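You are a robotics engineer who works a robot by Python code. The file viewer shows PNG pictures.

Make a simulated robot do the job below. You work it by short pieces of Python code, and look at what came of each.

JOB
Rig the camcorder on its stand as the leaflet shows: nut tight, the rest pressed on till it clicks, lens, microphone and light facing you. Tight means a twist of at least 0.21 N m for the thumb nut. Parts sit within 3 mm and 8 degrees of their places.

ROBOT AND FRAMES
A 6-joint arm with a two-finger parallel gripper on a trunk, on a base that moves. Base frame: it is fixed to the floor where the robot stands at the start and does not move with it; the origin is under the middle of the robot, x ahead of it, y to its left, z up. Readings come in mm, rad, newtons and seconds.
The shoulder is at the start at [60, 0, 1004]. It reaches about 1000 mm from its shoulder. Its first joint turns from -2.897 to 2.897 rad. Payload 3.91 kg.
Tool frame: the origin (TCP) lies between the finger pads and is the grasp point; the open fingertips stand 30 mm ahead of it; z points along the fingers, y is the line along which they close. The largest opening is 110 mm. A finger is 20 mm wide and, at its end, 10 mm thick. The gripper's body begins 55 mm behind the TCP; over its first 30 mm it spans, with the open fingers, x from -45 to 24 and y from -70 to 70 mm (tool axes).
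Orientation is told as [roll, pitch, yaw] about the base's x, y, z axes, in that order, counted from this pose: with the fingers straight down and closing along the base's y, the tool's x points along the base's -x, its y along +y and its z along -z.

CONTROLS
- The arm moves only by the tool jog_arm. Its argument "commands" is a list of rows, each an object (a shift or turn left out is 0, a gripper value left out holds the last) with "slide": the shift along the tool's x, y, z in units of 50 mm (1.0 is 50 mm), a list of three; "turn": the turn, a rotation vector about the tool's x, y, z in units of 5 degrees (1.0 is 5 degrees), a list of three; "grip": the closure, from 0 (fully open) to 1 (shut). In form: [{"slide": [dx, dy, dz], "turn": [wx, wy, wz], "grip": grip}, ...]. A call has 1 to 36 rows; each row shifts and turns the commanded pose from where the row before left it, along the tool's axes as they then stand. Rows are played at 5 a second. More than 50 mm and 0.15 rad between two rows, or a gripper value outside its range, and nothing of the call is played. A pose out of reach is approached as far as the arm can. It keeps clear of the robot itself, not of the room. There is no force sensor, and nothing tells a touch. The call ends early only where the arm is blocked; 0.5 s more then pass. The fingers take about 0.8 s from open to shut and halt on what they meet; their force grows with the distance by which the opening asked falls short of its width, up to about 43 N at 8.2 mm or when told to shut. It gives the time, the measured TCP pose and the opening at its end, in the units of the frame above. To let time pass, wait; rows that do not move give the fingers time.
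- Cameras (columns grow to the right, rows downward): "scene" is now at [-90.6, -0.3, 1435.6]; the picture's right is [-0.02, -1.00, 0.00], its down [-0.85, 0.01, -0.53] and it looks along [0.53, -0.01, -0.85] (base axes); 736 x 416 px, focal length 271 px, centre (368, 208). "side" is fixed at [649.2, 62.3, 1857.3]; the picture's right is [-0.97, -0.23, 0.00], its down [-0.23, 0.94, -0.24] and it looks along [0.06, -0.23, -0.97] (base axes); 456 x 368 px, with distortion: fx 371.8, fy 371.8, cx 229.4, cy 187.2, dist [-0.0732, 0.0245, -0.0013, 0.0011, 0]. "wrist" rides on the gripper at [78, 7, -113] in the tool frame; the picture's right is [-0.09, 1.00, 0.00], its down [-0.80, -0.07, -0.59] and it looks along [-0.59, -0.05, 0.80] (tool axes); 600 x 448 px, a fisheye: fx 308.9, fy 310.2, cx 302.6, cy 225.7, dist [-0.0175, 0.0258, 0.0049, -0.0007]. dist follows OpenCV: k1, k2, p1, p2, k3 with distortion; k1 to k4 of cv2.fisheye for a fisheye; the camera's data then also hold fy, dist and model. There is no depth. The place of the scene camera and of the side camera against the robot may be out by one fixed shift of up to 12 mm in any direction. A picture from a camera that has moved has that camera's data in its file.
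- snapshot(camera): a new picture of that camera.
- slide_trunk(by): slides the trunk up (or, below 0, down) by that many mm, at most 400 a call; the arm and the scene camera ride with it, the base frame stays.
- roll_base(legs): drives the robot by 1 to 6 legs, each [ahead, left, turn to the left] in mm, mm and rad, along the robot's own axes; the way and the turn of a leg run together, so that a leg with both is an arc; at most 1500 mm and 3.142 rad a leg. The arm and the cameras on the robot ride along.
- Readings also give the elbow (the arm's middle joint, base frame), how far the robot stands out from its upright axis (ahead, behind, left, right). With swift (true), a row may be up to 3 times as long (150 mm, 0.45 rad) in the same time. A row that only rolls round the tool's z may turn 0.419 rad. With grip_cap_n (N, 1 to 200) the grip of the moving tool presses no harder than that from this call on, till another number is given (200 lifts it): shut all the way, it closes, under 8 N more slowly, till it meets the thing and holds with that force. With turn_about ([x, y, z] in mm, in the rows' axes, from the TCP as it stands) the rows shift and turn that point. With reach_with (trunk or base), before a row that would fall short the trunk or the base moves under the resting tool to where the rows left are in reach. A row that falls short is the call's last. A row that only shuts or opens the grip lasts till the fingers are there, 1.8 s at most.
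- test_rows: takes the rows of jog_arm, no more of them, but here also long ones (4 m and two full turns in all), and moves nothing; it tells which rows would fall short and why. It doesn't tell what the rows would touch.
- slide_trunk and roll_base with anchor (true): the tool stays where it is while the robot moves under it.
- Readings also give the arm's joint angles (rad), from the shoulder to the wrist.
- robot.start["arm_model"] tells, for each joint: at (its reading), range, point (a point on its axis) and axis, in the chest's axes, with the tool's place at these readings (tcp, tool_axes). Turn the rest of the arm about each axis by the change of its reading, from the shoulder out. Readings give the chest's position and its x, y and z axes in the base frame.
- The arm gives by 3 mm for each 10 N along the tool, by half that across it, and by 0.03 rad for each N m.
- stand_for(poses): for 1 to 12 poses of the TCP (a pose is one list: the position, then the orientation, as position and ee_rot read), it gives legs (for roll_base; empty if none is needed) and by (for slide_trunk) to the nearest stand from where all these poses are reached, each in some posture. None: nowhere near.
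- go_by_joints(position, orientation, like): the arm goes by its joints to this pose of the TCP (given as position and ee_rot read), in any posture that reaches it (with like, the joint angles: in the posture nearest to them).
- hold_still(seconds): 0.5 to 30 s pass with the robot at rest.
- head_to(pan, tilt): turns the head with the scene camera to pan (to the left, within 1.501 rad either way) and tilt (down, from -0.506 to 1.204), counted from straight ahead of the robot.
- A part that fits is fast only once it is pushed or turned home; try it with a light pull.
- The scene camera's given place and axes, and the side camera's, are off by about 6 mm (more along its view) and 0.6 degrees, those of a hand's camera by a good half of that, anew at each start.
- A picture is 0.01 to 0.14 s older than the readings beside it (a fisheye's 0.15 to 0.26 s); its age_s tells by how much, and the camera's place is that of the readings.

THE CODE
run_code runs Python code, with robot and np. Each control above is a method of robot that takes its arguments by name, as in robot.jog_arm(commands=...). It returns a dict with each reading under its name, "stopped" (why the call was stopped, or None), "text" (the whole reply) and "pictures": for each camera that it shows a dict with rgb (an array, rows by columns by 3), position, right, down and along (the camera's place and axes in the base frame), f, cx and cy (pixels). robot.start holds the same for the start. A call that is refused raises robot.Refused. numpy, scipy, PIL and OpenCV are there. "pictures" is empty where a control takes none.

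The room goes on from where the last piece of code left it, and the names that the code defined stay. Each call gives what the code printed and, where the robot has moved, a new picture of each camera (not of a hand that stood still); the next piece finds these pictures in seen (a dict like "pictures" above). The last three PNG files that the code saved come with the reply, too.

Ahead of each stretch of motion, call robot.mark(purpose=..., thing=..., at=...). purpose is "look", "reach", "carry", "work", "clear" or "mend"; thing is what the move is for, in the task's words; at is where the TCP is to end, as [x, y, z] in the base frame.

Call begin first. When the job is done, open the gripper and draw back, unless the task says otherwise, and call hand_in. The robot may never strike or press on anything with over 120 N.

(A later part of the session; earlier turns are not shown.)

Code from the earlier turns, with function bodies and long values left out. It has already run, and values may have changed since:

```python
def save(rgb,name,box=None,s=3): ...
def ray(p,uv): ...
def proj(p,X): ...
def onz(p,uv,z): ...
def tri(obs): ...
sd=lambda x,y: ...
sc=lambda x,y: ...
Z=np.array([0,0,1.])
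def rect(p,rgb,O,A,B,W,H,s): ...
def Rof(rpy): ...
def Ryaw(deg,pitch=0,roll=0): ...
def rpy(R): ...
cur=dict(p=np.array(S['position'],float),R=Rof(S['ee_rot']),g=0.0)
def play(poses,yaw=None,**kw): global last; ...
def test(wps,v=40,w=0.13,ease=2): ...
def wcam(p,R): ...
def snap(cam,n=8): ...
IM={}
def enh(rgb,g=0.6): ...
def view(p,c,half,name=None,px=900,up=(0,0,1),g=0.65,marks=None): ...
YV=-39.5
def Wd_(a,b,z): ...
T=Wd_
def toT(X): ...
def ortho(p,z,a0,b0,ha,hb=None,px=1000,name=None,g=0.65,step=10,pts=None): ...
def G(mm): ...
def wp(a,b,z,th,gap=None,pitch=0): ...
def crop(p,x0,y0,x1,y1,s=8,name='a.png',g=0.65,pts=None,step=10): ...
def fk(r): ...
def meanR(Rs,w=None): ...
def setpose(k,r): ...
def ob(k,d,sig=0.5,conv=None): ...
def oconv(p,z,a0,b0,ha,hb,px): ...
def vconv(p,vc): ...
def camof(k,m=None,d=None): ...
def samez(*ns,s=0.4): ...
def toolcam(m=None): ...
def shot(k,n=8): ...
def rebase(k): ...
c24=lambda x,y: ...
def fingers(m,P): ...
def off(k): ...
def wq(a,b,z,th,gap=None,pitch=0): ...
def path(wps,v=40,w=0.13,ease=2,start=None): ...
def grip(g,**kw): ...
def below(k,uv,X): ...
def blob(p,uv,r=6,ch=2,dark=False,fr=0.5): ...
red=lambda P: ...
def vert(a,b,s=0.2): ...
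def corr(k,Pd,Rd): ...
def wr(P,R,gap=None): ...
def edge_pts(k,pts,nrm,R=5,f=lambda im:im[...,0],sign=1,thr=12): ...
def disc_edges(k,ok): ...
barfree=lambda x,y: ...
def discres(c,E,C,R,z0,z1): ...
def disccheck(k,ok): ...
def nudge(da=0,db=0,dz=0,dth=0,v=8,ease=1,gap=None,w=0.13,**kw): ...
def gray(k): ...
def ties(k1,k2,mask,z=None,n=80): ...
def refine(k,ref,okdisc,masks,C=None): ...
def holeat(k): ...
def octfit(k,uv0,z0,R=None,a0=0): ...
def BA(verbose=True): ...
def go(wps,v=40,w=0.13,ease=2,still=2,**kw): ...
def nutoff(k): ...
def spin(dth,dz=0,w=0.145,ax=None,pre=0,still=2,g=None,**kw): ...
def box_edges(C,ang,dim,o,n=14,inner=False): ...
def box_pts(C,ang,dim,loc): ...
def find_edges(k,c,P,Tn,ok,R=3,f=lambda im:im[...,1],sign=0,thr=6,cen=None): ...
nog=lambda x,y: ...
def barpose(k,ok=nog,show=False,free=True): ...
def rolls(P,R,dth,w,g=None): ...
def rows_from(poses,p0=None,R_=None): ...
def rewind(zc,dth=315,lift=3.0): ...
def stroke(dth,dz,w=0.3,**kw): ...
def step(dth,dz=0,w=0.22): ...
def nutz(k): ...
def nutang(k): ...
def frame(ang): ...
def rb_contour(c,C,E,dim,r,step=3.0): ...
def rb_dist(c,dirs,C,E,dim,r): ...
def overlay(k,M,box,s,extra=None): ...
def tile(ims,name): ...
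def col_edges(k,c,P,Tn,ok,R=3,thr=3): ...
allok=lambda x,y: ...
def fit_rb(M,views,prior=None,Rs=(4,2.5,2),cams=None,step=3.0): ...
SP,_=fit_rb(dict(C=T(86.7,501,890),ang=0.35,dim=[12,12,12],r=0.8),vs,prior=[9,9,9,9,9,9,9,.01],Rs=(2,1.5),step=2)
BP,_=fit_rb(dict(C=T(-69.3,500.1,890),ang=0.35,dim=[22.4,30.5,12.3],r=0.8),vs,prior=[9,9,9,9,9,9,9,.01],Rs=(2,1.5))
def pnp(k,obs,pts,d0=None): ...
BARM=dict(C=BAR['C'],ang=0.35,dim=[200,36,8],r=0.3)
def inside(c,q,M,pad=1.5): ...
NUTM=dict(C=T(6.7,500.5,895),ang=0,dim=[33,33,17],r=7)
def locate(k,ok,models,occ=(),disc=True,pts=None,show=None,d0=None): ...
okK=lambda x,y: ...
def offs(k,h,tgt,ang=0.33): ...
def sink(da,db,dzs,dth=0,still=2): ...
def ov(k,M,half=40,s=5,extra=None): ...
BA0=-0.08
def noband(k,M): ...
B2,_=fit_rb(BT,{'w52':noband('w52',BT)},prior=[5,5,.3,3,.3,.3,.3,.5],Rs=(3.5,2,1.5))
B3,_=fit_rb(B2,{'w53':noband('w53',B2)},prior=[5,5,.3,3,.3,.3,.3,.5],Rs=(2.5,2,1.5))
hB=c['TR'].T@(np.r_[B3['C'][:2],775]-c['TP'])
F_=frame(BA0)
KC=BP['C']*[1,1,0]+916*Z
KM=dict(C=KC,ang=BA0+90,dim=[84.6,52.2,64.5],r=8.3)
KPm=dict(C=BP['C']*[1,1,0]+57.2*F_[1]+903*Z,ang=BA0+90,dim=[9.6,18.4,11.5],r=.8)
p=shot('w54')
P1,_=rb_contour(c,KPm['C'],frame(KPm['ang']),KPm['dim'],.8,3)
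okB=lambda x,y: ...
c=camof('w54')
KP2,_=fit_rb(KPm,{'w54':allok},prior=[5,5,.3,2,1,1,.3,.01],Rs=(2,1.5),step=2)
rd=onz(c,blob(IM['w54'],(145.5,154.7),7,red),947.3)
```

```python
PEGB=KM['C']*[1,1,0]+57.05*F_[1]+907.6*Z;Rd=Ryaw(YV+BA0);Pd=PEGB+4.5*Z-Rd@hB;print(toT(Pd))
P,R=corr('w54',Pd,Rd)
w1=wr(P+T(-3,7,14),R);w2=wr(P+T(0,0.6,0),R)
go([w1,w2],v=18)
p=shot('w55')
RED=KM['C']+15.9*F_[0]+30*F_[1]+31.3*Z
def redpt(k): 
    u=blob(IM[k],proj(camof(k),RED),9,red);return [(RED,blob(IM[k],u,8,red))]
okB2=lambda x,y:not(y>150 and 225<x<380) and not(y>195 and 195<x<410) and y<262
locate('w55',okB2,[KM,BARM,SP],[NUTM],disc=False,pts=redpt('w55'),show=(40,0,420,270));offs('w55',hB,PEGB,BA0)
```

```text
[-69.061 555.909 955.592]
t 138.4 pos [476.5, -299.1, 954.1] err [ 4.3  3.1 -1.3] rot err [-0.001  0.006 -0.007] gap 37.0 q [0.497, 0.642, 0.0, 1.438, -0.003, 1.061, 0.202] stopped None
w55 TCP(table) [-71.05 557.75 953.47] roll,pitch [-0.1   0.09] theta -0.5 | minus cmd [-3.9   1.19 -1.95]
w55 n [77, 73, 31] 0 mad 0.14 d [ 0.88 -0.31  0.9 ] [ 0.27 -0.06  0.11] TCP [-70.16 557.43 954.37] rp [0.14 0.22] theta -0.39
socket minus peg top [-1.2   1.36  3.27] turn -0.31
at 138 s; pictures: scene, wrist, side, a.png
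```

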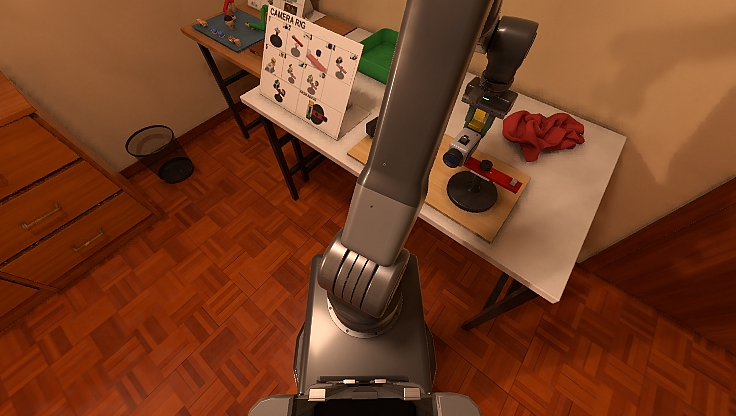

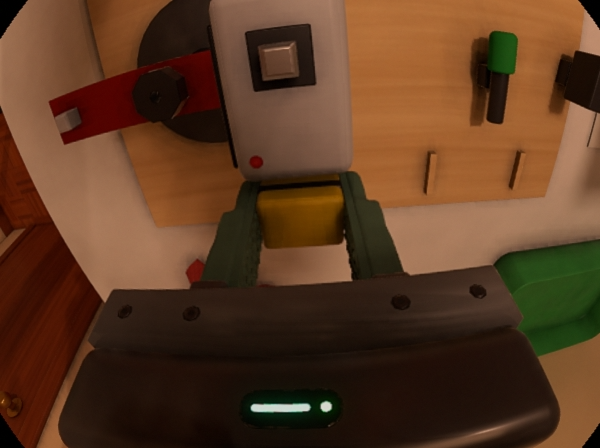

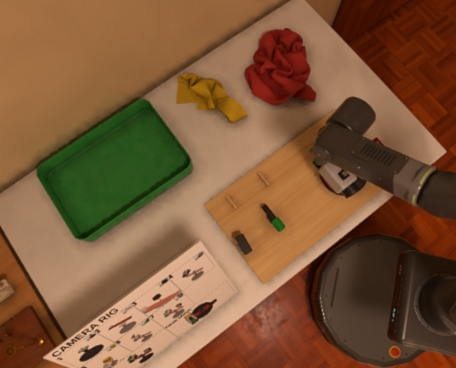

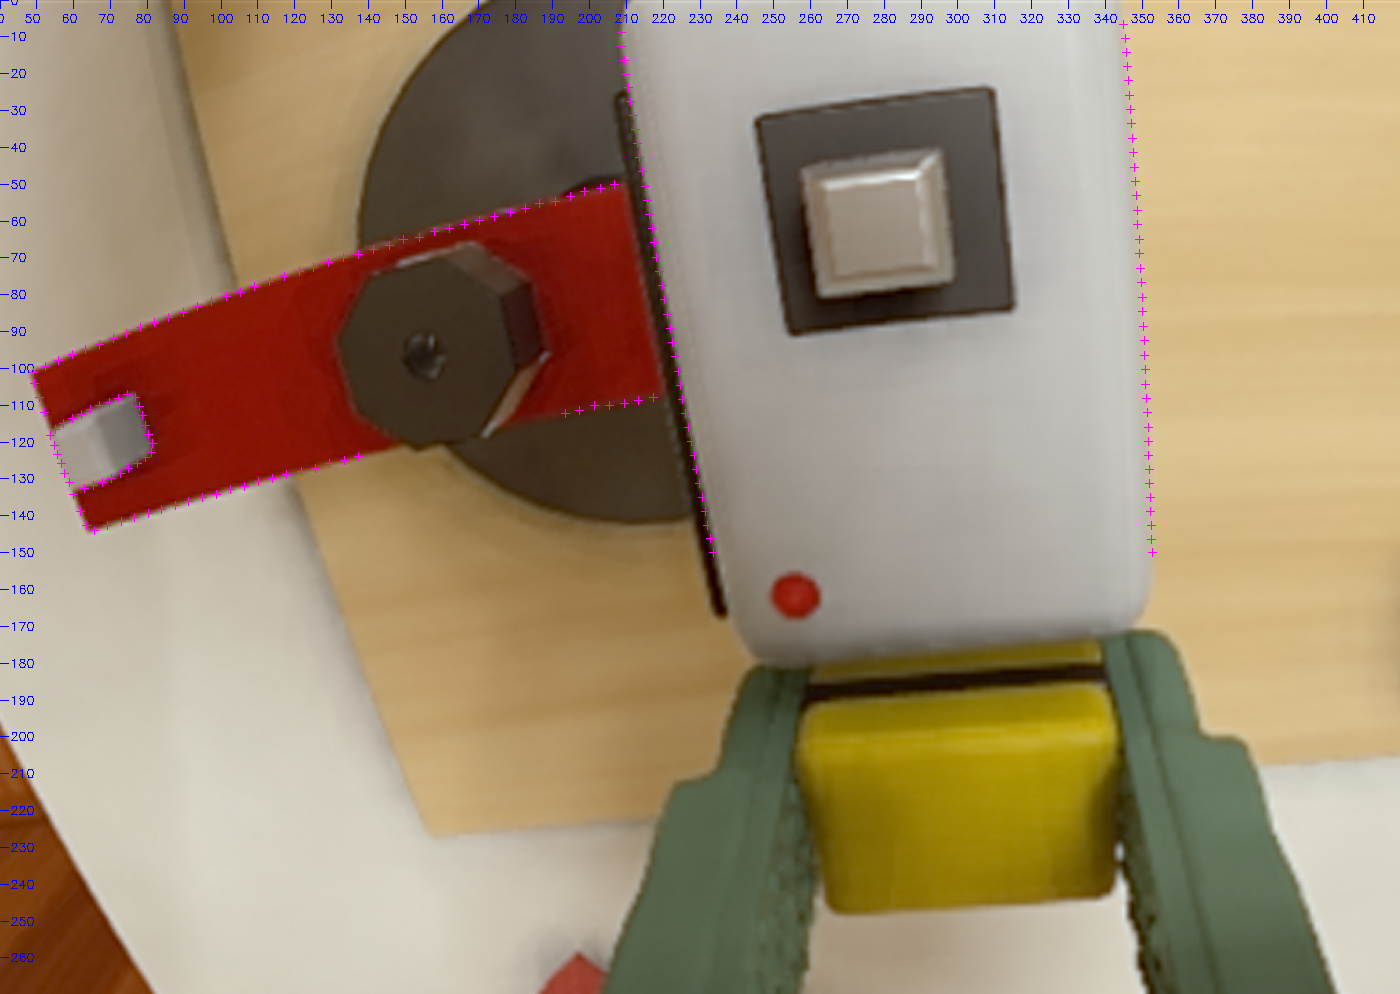

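```python
sink(1.2,-1.3,[-1,-3,-5.5,-8],0.3)
p=shot('w56')
locate('w56',okB2,[KM,BARM,SP],[NUTM],disc=False,pts=redpt('w56'));offs('w56',hB,PEGB,BA0)
tile([crop(IM[k],235,145,365,260,5,None) for k in ['w55','w56']],'b.png')
```

```text
t 139.7 pos [473.2, -301.2, 950.9] err [2.8 1.1 3.5] rot err [ 0.001  0.002 -0.003] gap 37.0 q [0.504, 0.644, 0.0, 1.443, 0.005, 1.054, 0.182] stopped None
w56 TCP(table) [-68.19 556.46 951.11] roll,pitch [0.22 0.03] theta 0.04 | minus cmd [-2.24  1.2   3.69]
w56 n [77, 79, 32] 0 mad 0.15 d [ 0.52 -0.55  1.46] [ 0.29 -0.03  0.1 ] TCP [-67.67 555.91 952.57] rp [0.47 0.19] theta 0.14
socket minus peg top [ 1.03 -0.15  1.48] turn 0.22
at 140 s; pictures: scene, wrist, side, b.png
```

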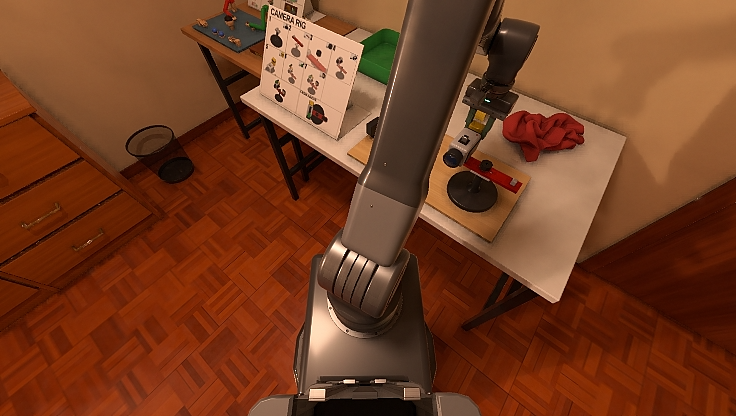

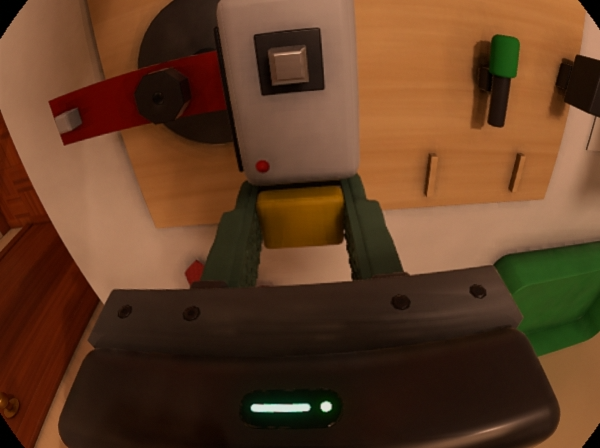

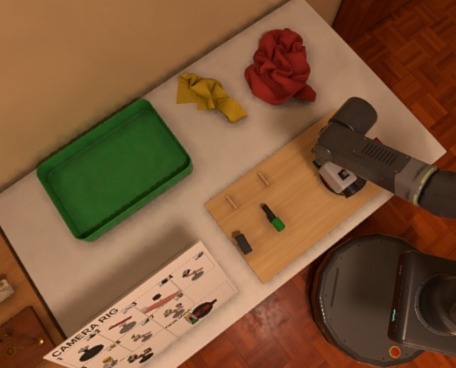

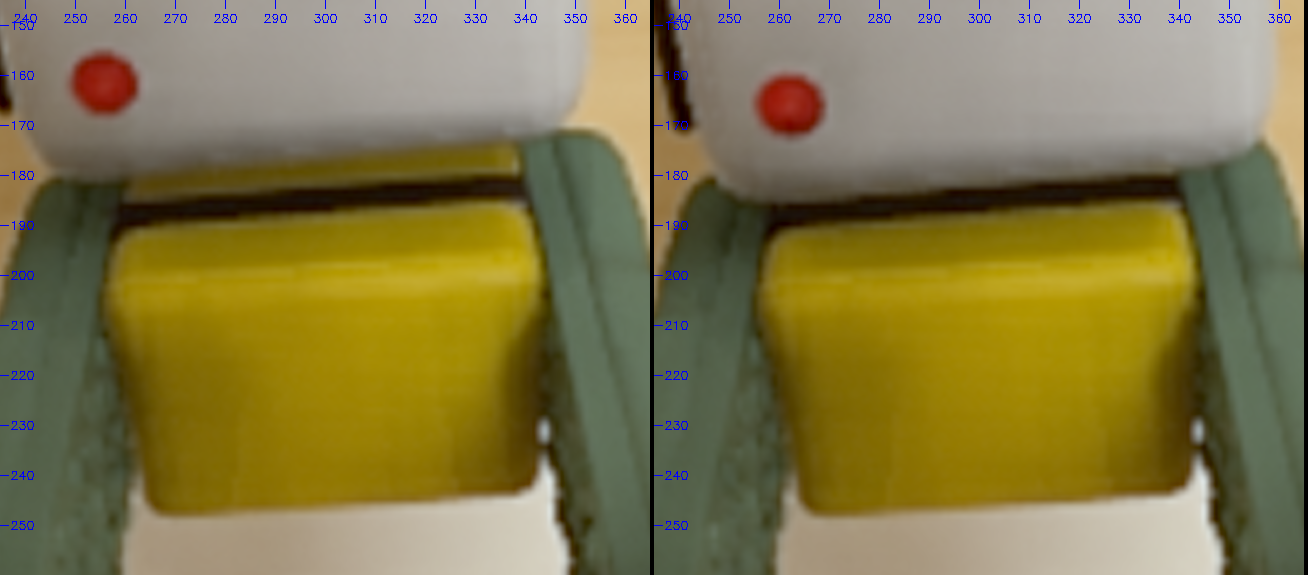

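```python
robot.mark(purpose='mend',thing='battery',at=T(-69.3,556,948).tolist())
p0=cur['p'].copy()
play([(p0+T(-0.35*min(i,6),0,2.7),cur['R'],None) for i in range(1,9)])
p=shot('w57')
locate('w57',okB2,[KM,BARM,SP],[NUTM],disc=False,pts=redpt('w57'));offs('w57',hB,PEGB,BA0)
tile([crop(IM[k],235,145,365,260,5,None) for k in ['w56','w57']],'b.png')
```

```text
t 141.4 pos [473.5, -300.9, 951.1] err [ 1.8 -0.2  1. ] rot err [-0.002  0.008 -0.004] gap 37.0 q [0.499, 0.642, 0.0, 1.445, -0.005, 1.056, 0.194] stopped None
w57 TCP(table) [-68.77 556.49 951.57] roll,pitch [-0.2  0.1] theta -0.05 | minus cmd [-0.73  1.24  1.45]
w57 n [77, 79, 31] 0 mad 0.17 d [ 0.68 -0.6   1.15] [ 0.29 -0.02  0.13] TCP [-68.09 555.9  952.72] rp [0.04 0.27] theta 0.08
socket minus peg top [ 0.93 -0.22  1.62] turn 0.16
at 141 s; pictures: scene, wrist, side, b.png
```

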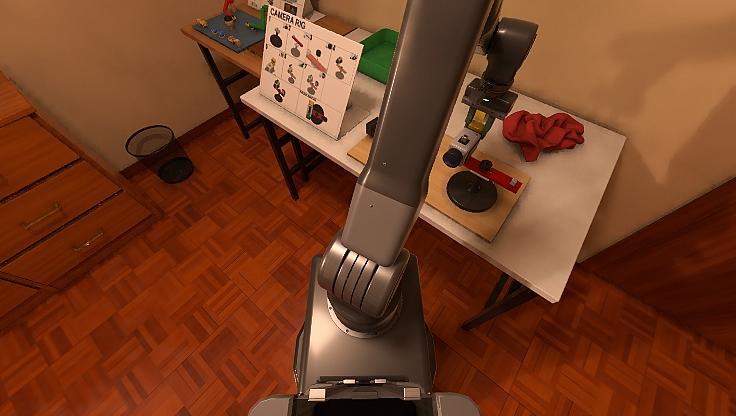

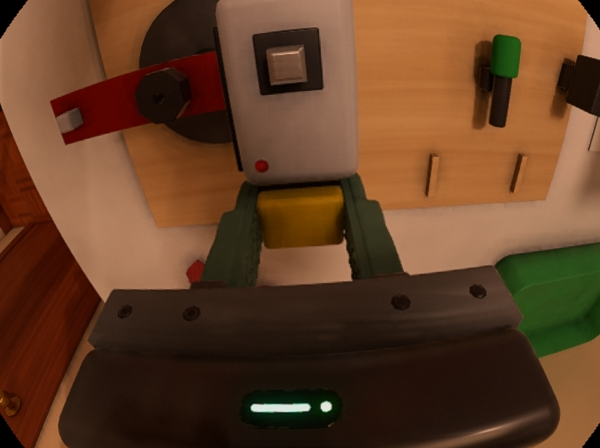

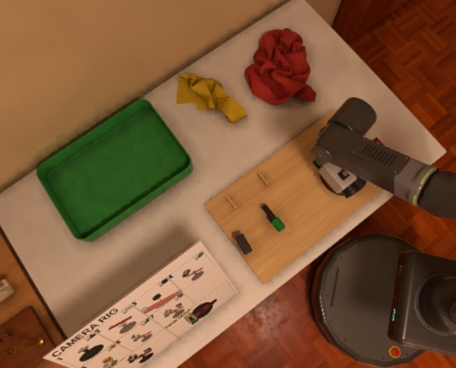

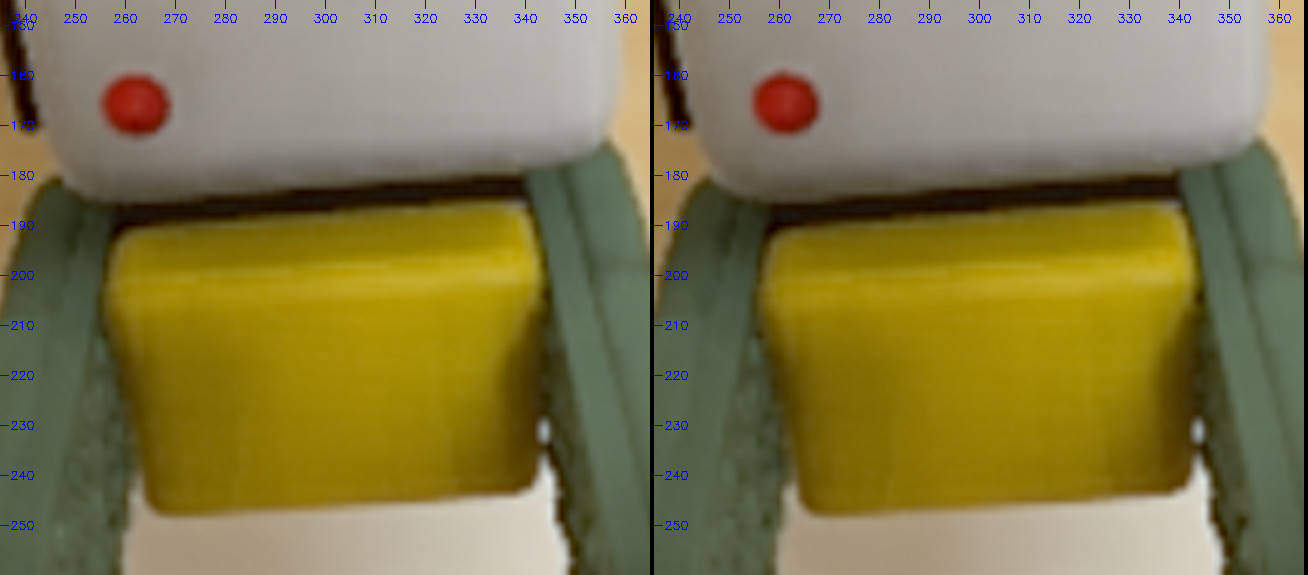

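```python
p0=cur['p'].copy()
play([(p0+T(-0.3*min(i,5),0,1.3),cur['R'],None) for i in range(1,8)])
p=shot('w58')
locate('w58',okB2,[KM,BARM,SP],[NUTM],disc=False,pts=redpt('w58'));offs('w58',hB,PEGB,BA0)
tile([crop(IM[k],235,145,365,260,5,None) for k in ['w57','w58']],'b.png')
```

```text
t 142.9 pos [474.9, -299.9, 949.4] err [ 2.2 -0.4 -2. ] rot err [-0.004  0.007 -0.004] gap 37.0 q [0.496, 0.642, 0.0, 1.449, -0.005, 1.051, 0.197] stopped None
w58 TCP(table) [-70.2  556.61 949.62] roll,pitch [-0.23  0.05] theta -0.04 | minus cmd [-0.65  1.35 -1.8 ]
w58 n [77, 77, 31] 0 mad 0.18 d [ 0.18 -0.67  1.48] [ 0.28 -0.02  0.1 ] TCP [-70.01 555.94 951.1 ] rp [-0.    0.21] theta 0.06
socket minus peg top [-0.96 -0.14 -0.  ] turn 0.14
at 143 s; pictures: scene, wrist, side, b.png
```

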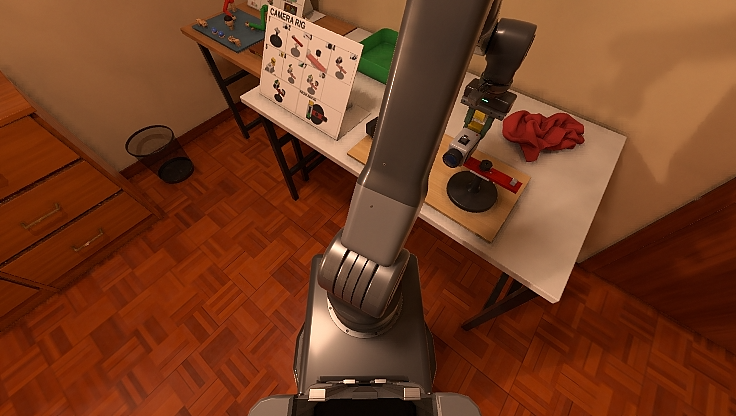

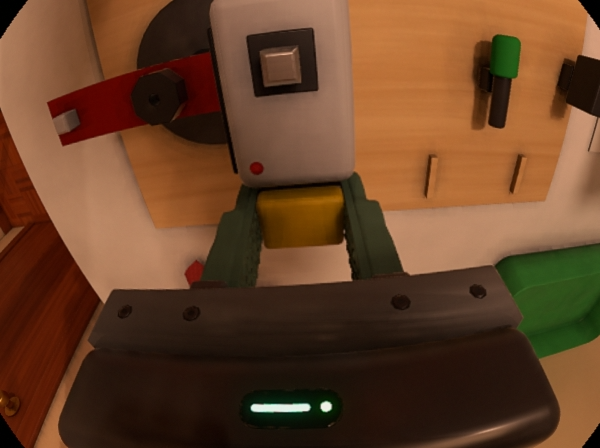

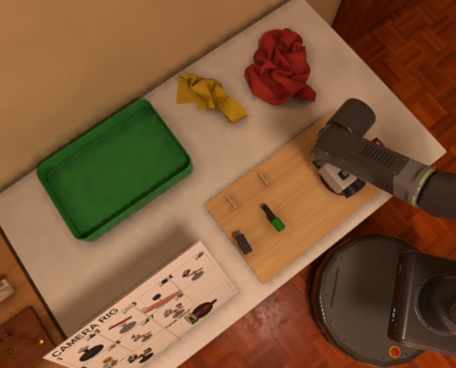

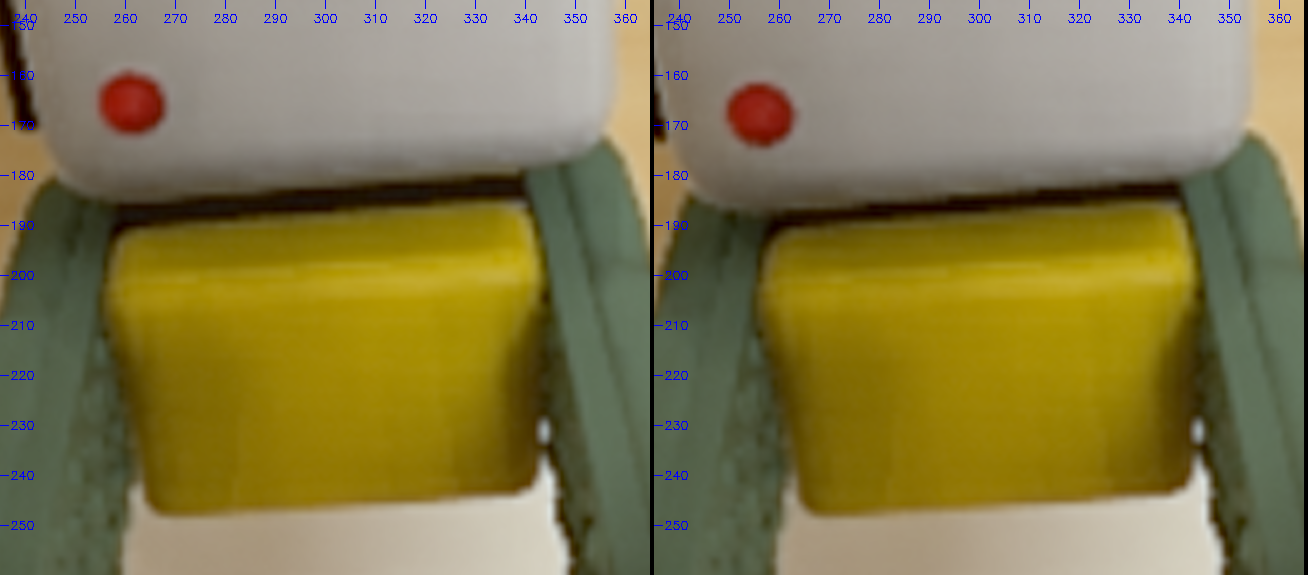

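```python
robot.mark(purpose='work',thing='battery',at=T(-69.8,556,940).tolist())
sink(0.3,0,[-2.5,-5,-7])
p=shot('w59')
locate('w59',okB2,[KM,BARM,SP],[NUTM],disc=False,pts=redpt('w59'));offs('w59',hB,PEGB,BA0)
```

```text
t 144.0 pos [473.6, -300.3, 944.7] err [ 1.1 -0.5  0.3] rot err [-0.001  0.006 -0.003] gap 37.0 q [0.497, 0.651, 0.0, 1.452, -0.003, 1.038, 0.194] stopped None
w59 TCP(table) [-69.79 556.23 944.87] roll,pitch [-0.09  0.06] theta 0.01 | minus cmd [-0.55  0.97  0.45]
w59 n [77, 77, 32] 0 mad 0.15 d [-0.06 -0.32  1.43] [ 0.25 -0.05  0.06] TCP [-69.85 555.9  946.3 ] rp [0.14 0.18] theta 0.07
socket minus peg top [-0.9  -0.15 -4.8 ] turn 0.15
at 144 s; pictures: scene, wrist, side
```

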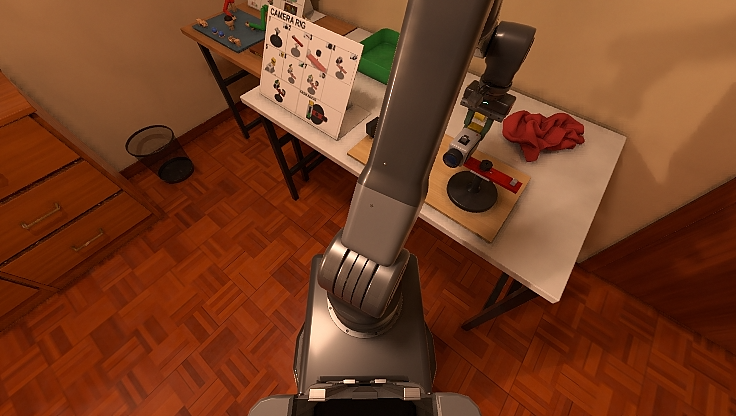

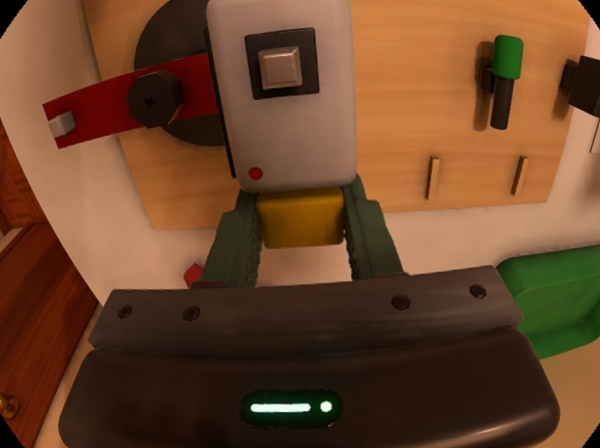

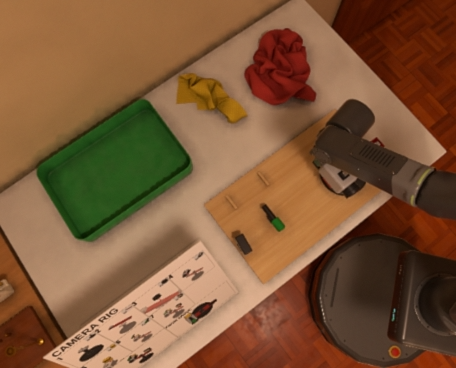

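```python
sink(0,0,[-3,-6,-8.5,-11])
p=shot('w60')
locate('w60',okB2,[KM,BARM,SP],[NUTM],disc=False,pts=redpt('w60'));offs('w60',hB,PEGB,BA0)
tile([crop(IM[k],235,145,365,260,5,None) for k in ['w59','w60']],'b.png')
```

```text
t 145.3 pos [473.3, -299.0, 939.0] err [0.8 0.8 5.6] rot err [-0.004  0.002 -0.003] gap 37.0 q [0.497, 0.658, 0.0, 1.459, -0.003, 1.021, 0.194] stopped None
w60 TCP(table) [-69.83 555.41 939.05] roll,pitch [-0.06 -0.18] theta 0.04 | minus cmd [-0.58  0.16  5.63]
w60 n [77, 78, 33] 0 mad 0.17 d [0.01 0.31 1.58] [ 0.27 -0.03  0.02] TCP [-69.81 555.72 940.63] rp [ 0.17 -0.04] theta 0.06
socket minus peg top [ -0.88  -0.16 -10.46] turn 0.14
at 145 s; pictures: scene, wrist, side, b.png
```

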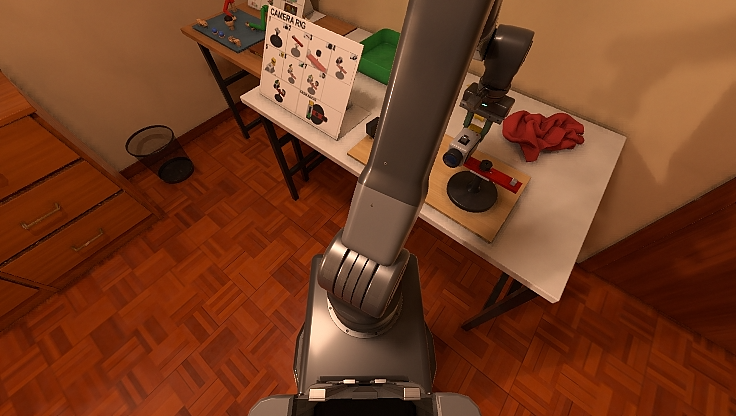

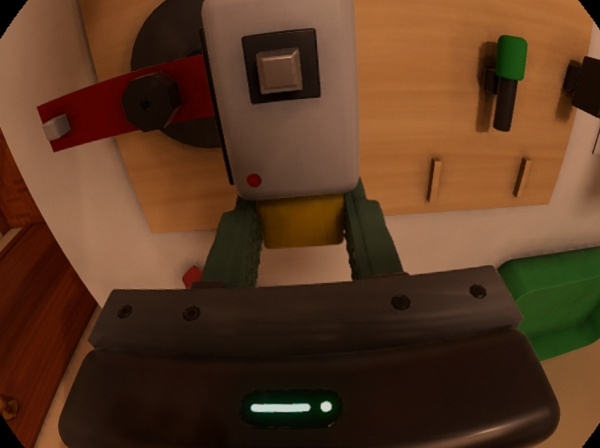

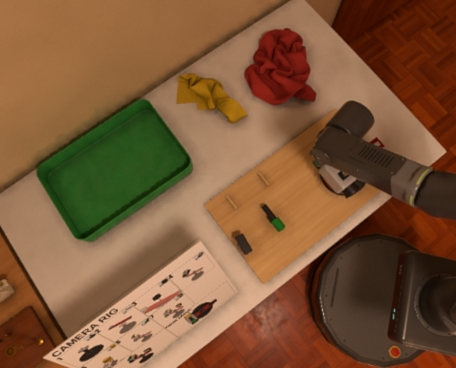

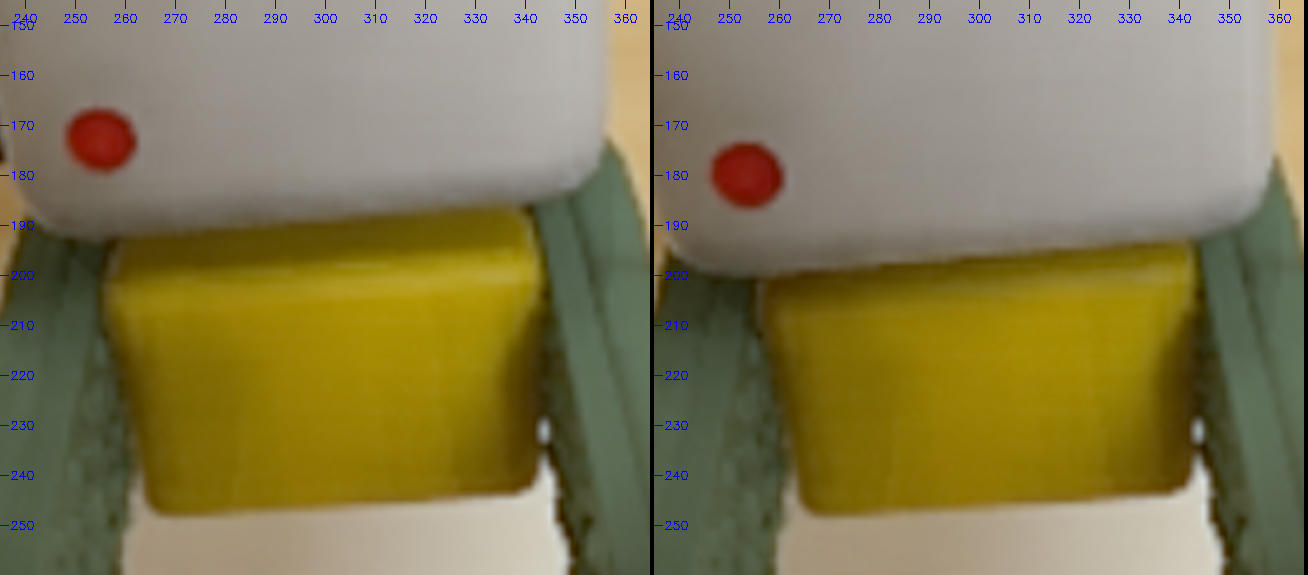

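```python
sink(0,0,[4,8,10.7])
p=shot('w61')
locate('w61',okB2,[KM,BARM,SP],[NUTM],disc=False,pts=redpt('w61'));offs('w61',hB,PEGB,BA0)
MF=dict(C=T(-257,513,784),ang=0,dim=[22,22,18],r=0.8)
for k in ['w52','w53','w46','w20','w44','w17','w1','w33']: print(k,proj(camof(k),MF['C']).round())
tile([ov('w53',MF,75,4.6),ov('w52',MF,65,5.3)],'a.png');tile([ov('w46',MF,50,4.6),ov('w20',MF,50,4.6),ov('w44',MF,75,3.1)],'b.png')
```

```text
t 146.4 pos [473.9, -299.5, 941.1] err [ 1.4  0.3 -3. ] rot err [-0.002  0.01  -0.003] gap 37.0 q [0.496, 0.656, 0.0, 1.457, -0.003, 1.03, 0.195] stopped None
w61 TCP(table) [-69.98 555.84 940.75] roll,pitch [-0.19  0.21] theta 0.02 | minus cmd [-0.74  0.58 -3.37]
w61 n [77, 76, 32] 0 mad 0.14 d [0.1  0.17 0.37] [ 0.31 -0.08 -0.01] TCP [-69.88 556.01 941.12] rp [0.09 0.34] theta 0.01
socket minus peg top [-0.9  -0.16 -9.98] turn 0.09
w52 [115. 118.]
w53 [ 77. 149.]
w46 [424. 123.]
w20 [ 98. 190.]
w44 [437. 230.]
w17 [331. 273.]
w1 [ 31. 119.]
w33 [564.  78.]
at 146 s; pictures: scene, wrist, side, a.png, b.png
```

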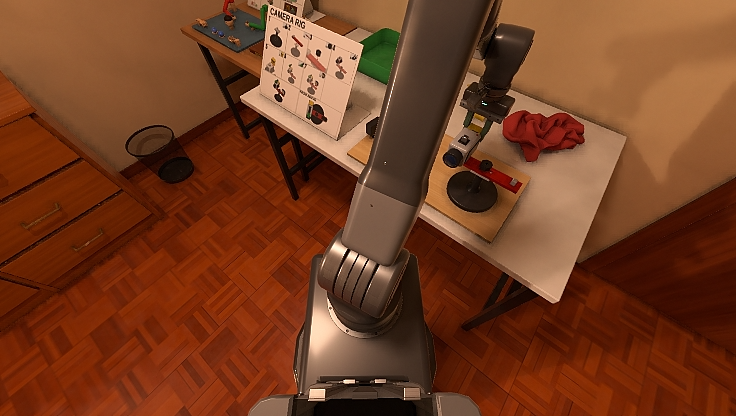

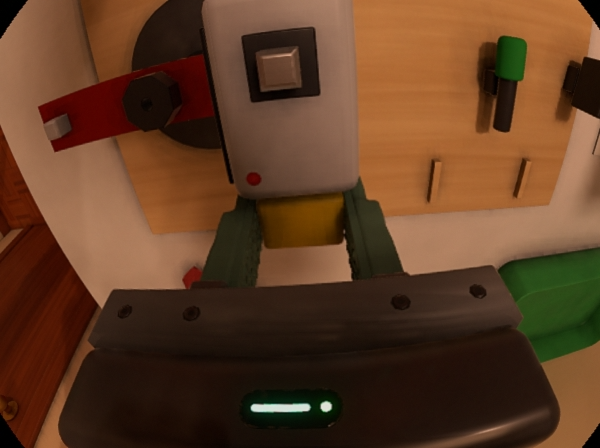

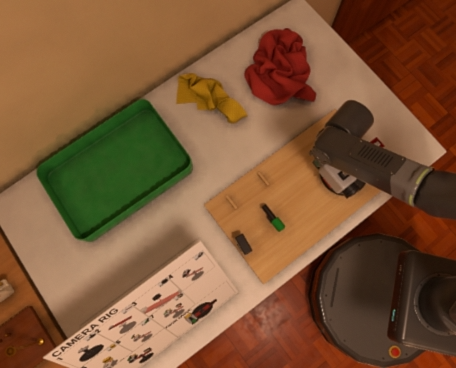

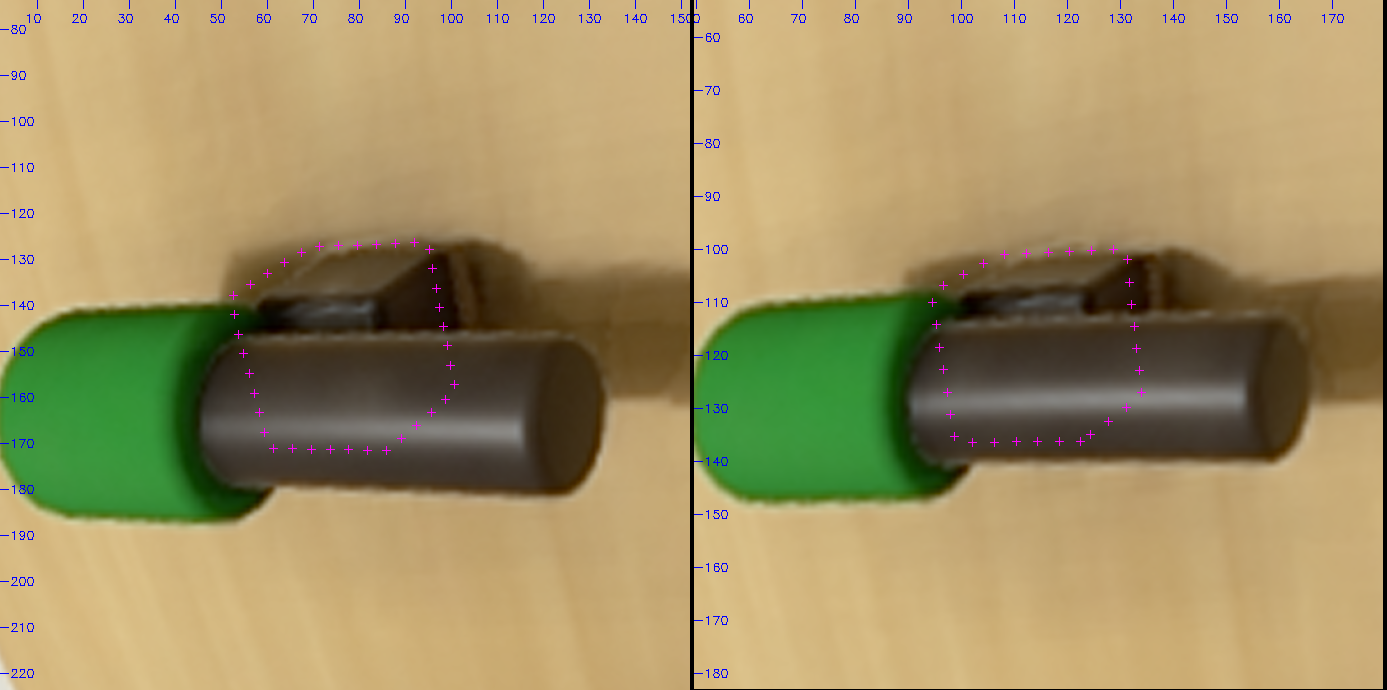

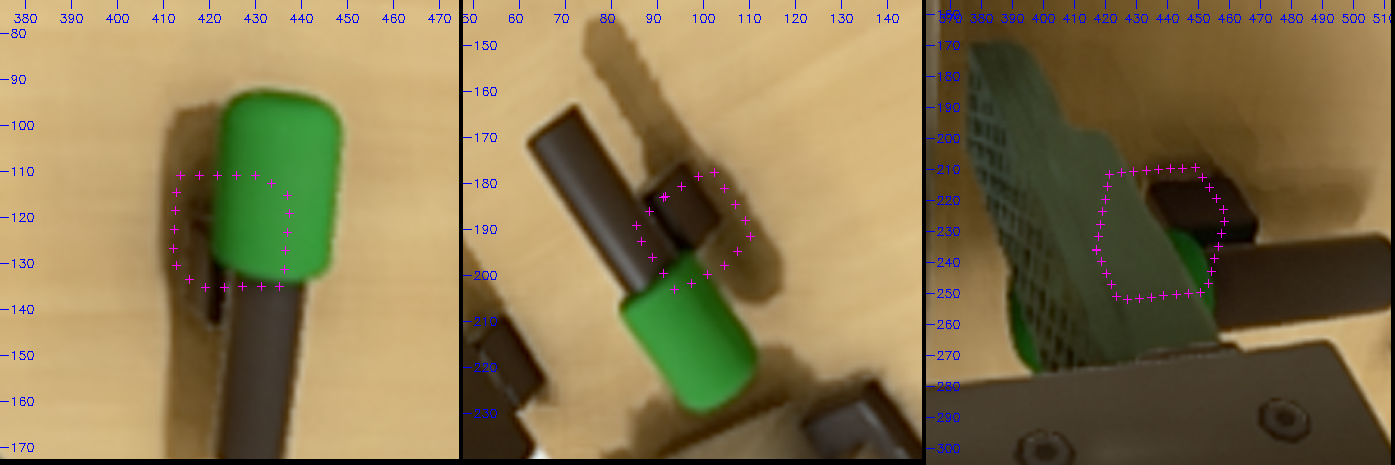

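```python
sink(0,0,[1.6])
p=shot('w62')
locate('w62',okB2,[KM,BARM,SP],[NUTM],disc=False,pts=redpt('w62'));offs('w62',hB,PEGB,BA0)
for k in ['w60','w61','w62']: print(redpt(k)[0][1].round(2))
MF=dict(C=T(-259.5,521,784),ang=0,dim=[20,22,18],r=0.8)
tile([ov('w53',MF,45,7.5),ov('w52',MF,45,7.5)],'a.png');tile([ov('w20',MF,25,9),ov('w17',MF,35,6.5),ov('w43',MF,35,6.5)],'b.png');tile([ov('w1',MF,25,9),ov('w33',MF,25,9),ov('w23',MF,25,9)],'c.png')
```

```text
t 147.1 pos [474.1, -299.3, 943.0] err [ 1.6  0.5 -2.7] rot err [-0.002  0.01  -0.003] gap 37.0 q [0.497, 0.653, 0.0, 1.454, -0.003, 1.035, 0.195] stopped None
w62 TCP(table) [-70.18 556.21 942.98] roll,pitch [-0.19  0.2 ] theta -0.01 | minus cmd [-0.93  0.95 -2.74]
w62 n [77, 76, 32] 0 mad 0.18 d [ 0.27 -0.27  0.14] [ 0.28 -0.09  0.05] TCP [-69.91 555.94 943.12] rp [0.09 0.3 ] theta 0.05
socket minus peg top [-0.92 -0.2  -7.98] turn 0.13
[253.33 179.99]
[253.15 178.4 ]
[253.92 176.38]
at 147 s; pictures: scene, wrist, side, a.png, b.png, c.png
```

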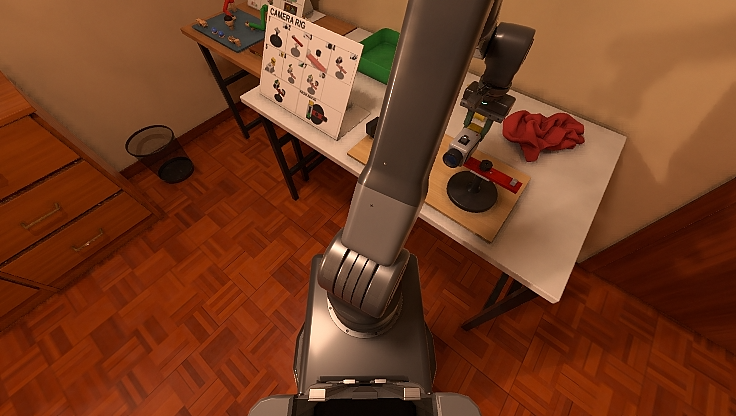

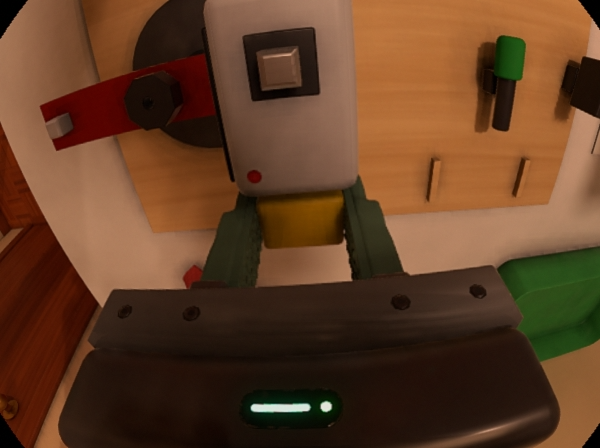

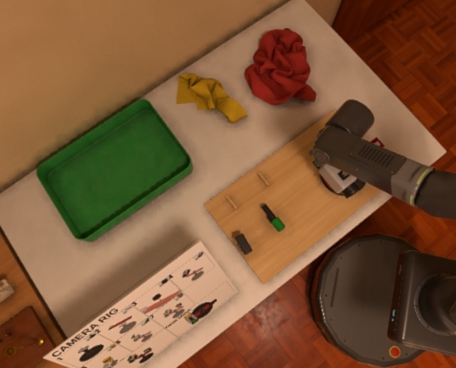

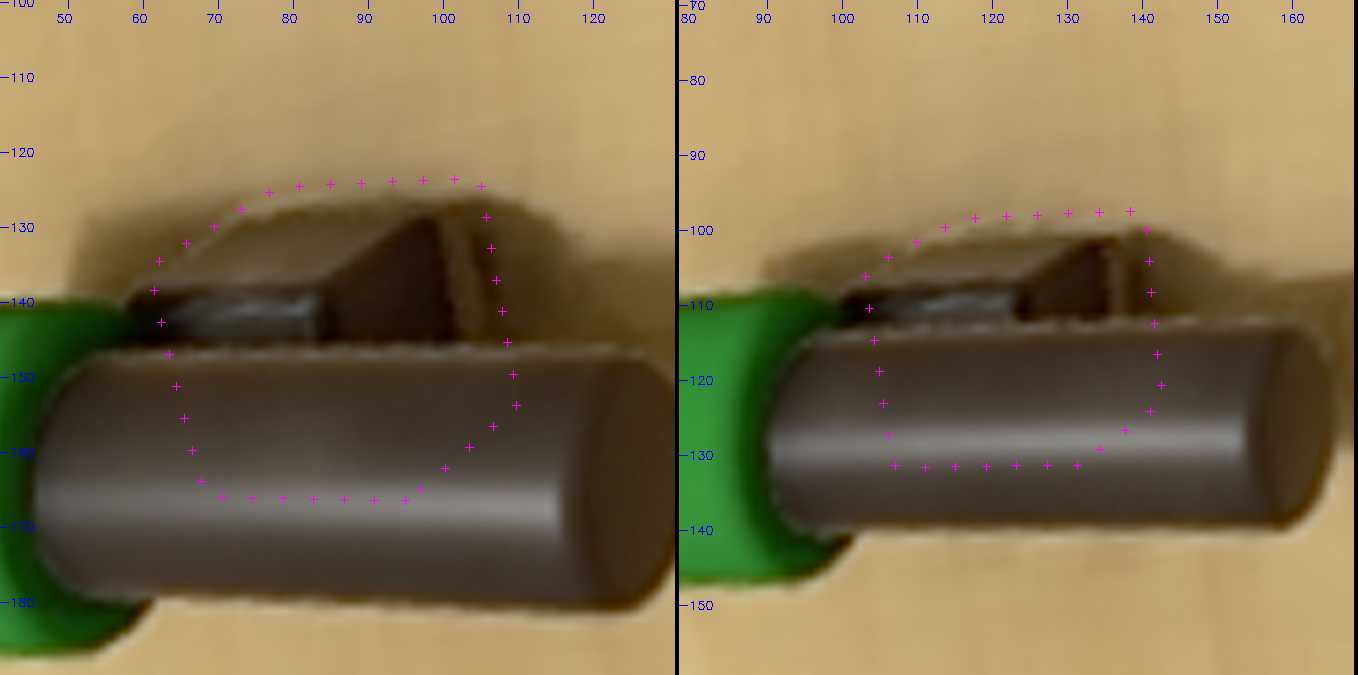

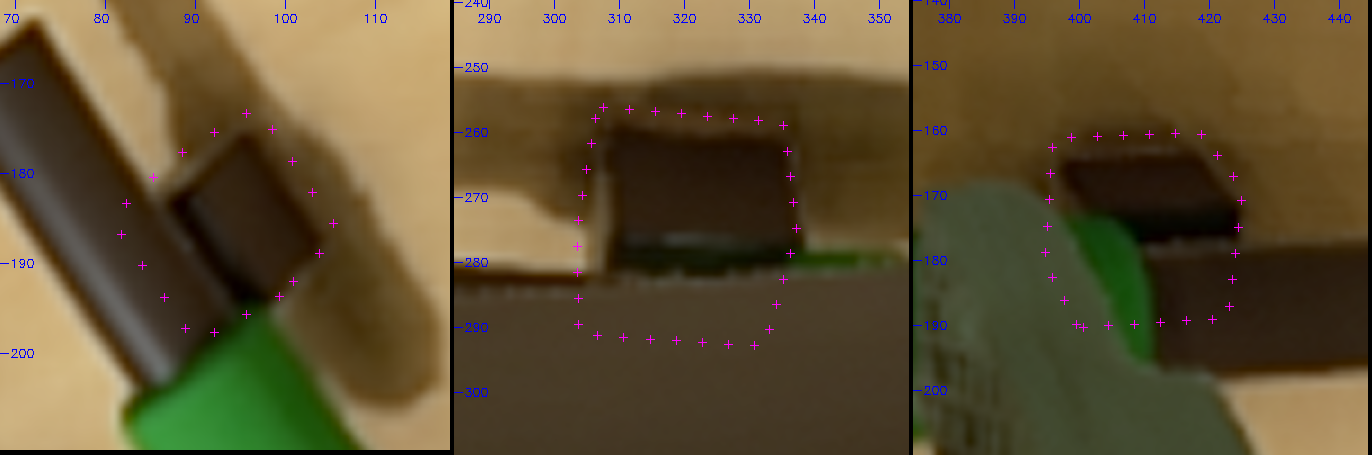

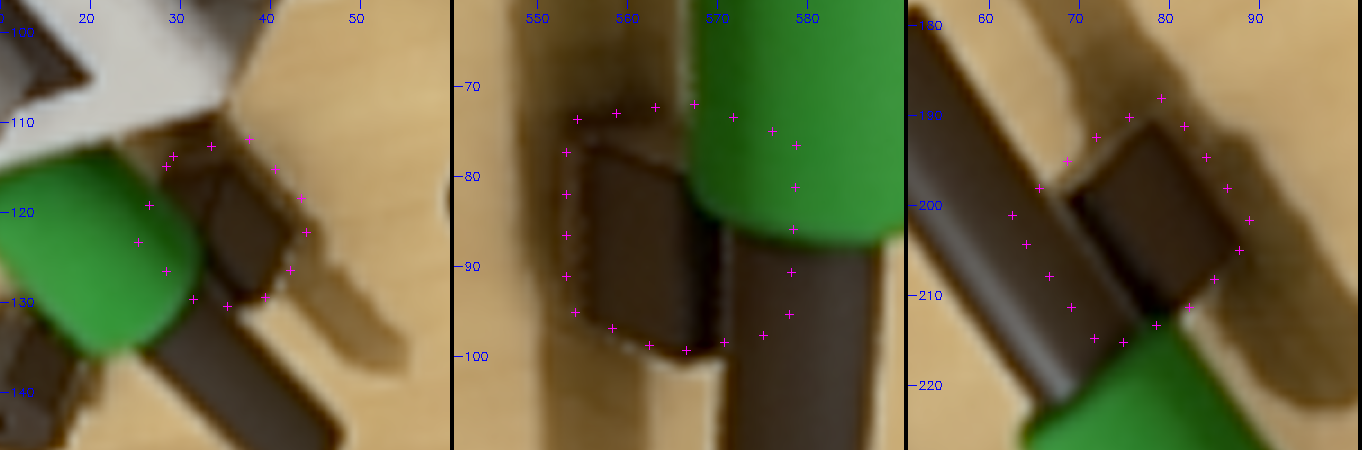

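```python
robot.mark(purpose='mend',thing='battery',at=T(-69.8,556,954).tolist())
sink(0.2,0,[3,6.5,9.5,11.5])
p=shot('w63')
locate('w63',okB2,[KM,BARM,SP],[NUTM],disc=False,pts=redpt('w63'));offs('w63',hB,PEGB,BA0)
tile([crop(IM[k],235,145,365,260,5,None) for k in ['w55','w63']],'b.png')
```

```text
t 148.4 pos [473.9, -297.9, 955.2] err [ 1.5  2.  -2. ] rot err [ 0.     0.009 -0.003] gap 37.0 q [0.496, 0.634, 0.0, 1.443, -0.002, 1.066, 0.195] stopped None
w63 TCP(table) [-70.74 554.99 955.65] roll,pitch [-0.12  0.19] theta -0.01 | minus cmd [-1.69 -0.27 -1.57]
w63 n [77, 75, 31] 0 mad 0.18 d [ 0.24 -0.15  1.35] [ 0.31 -0.02  0.06] TCP [-70.49 554.83 957.  ] rp [0.14 0.37] theta 0.05
socket minus peg top [-1.54 -1.35  5.9 ] turn 0.13
at 148 s; pictures: scene, wrist, side, b.png
```

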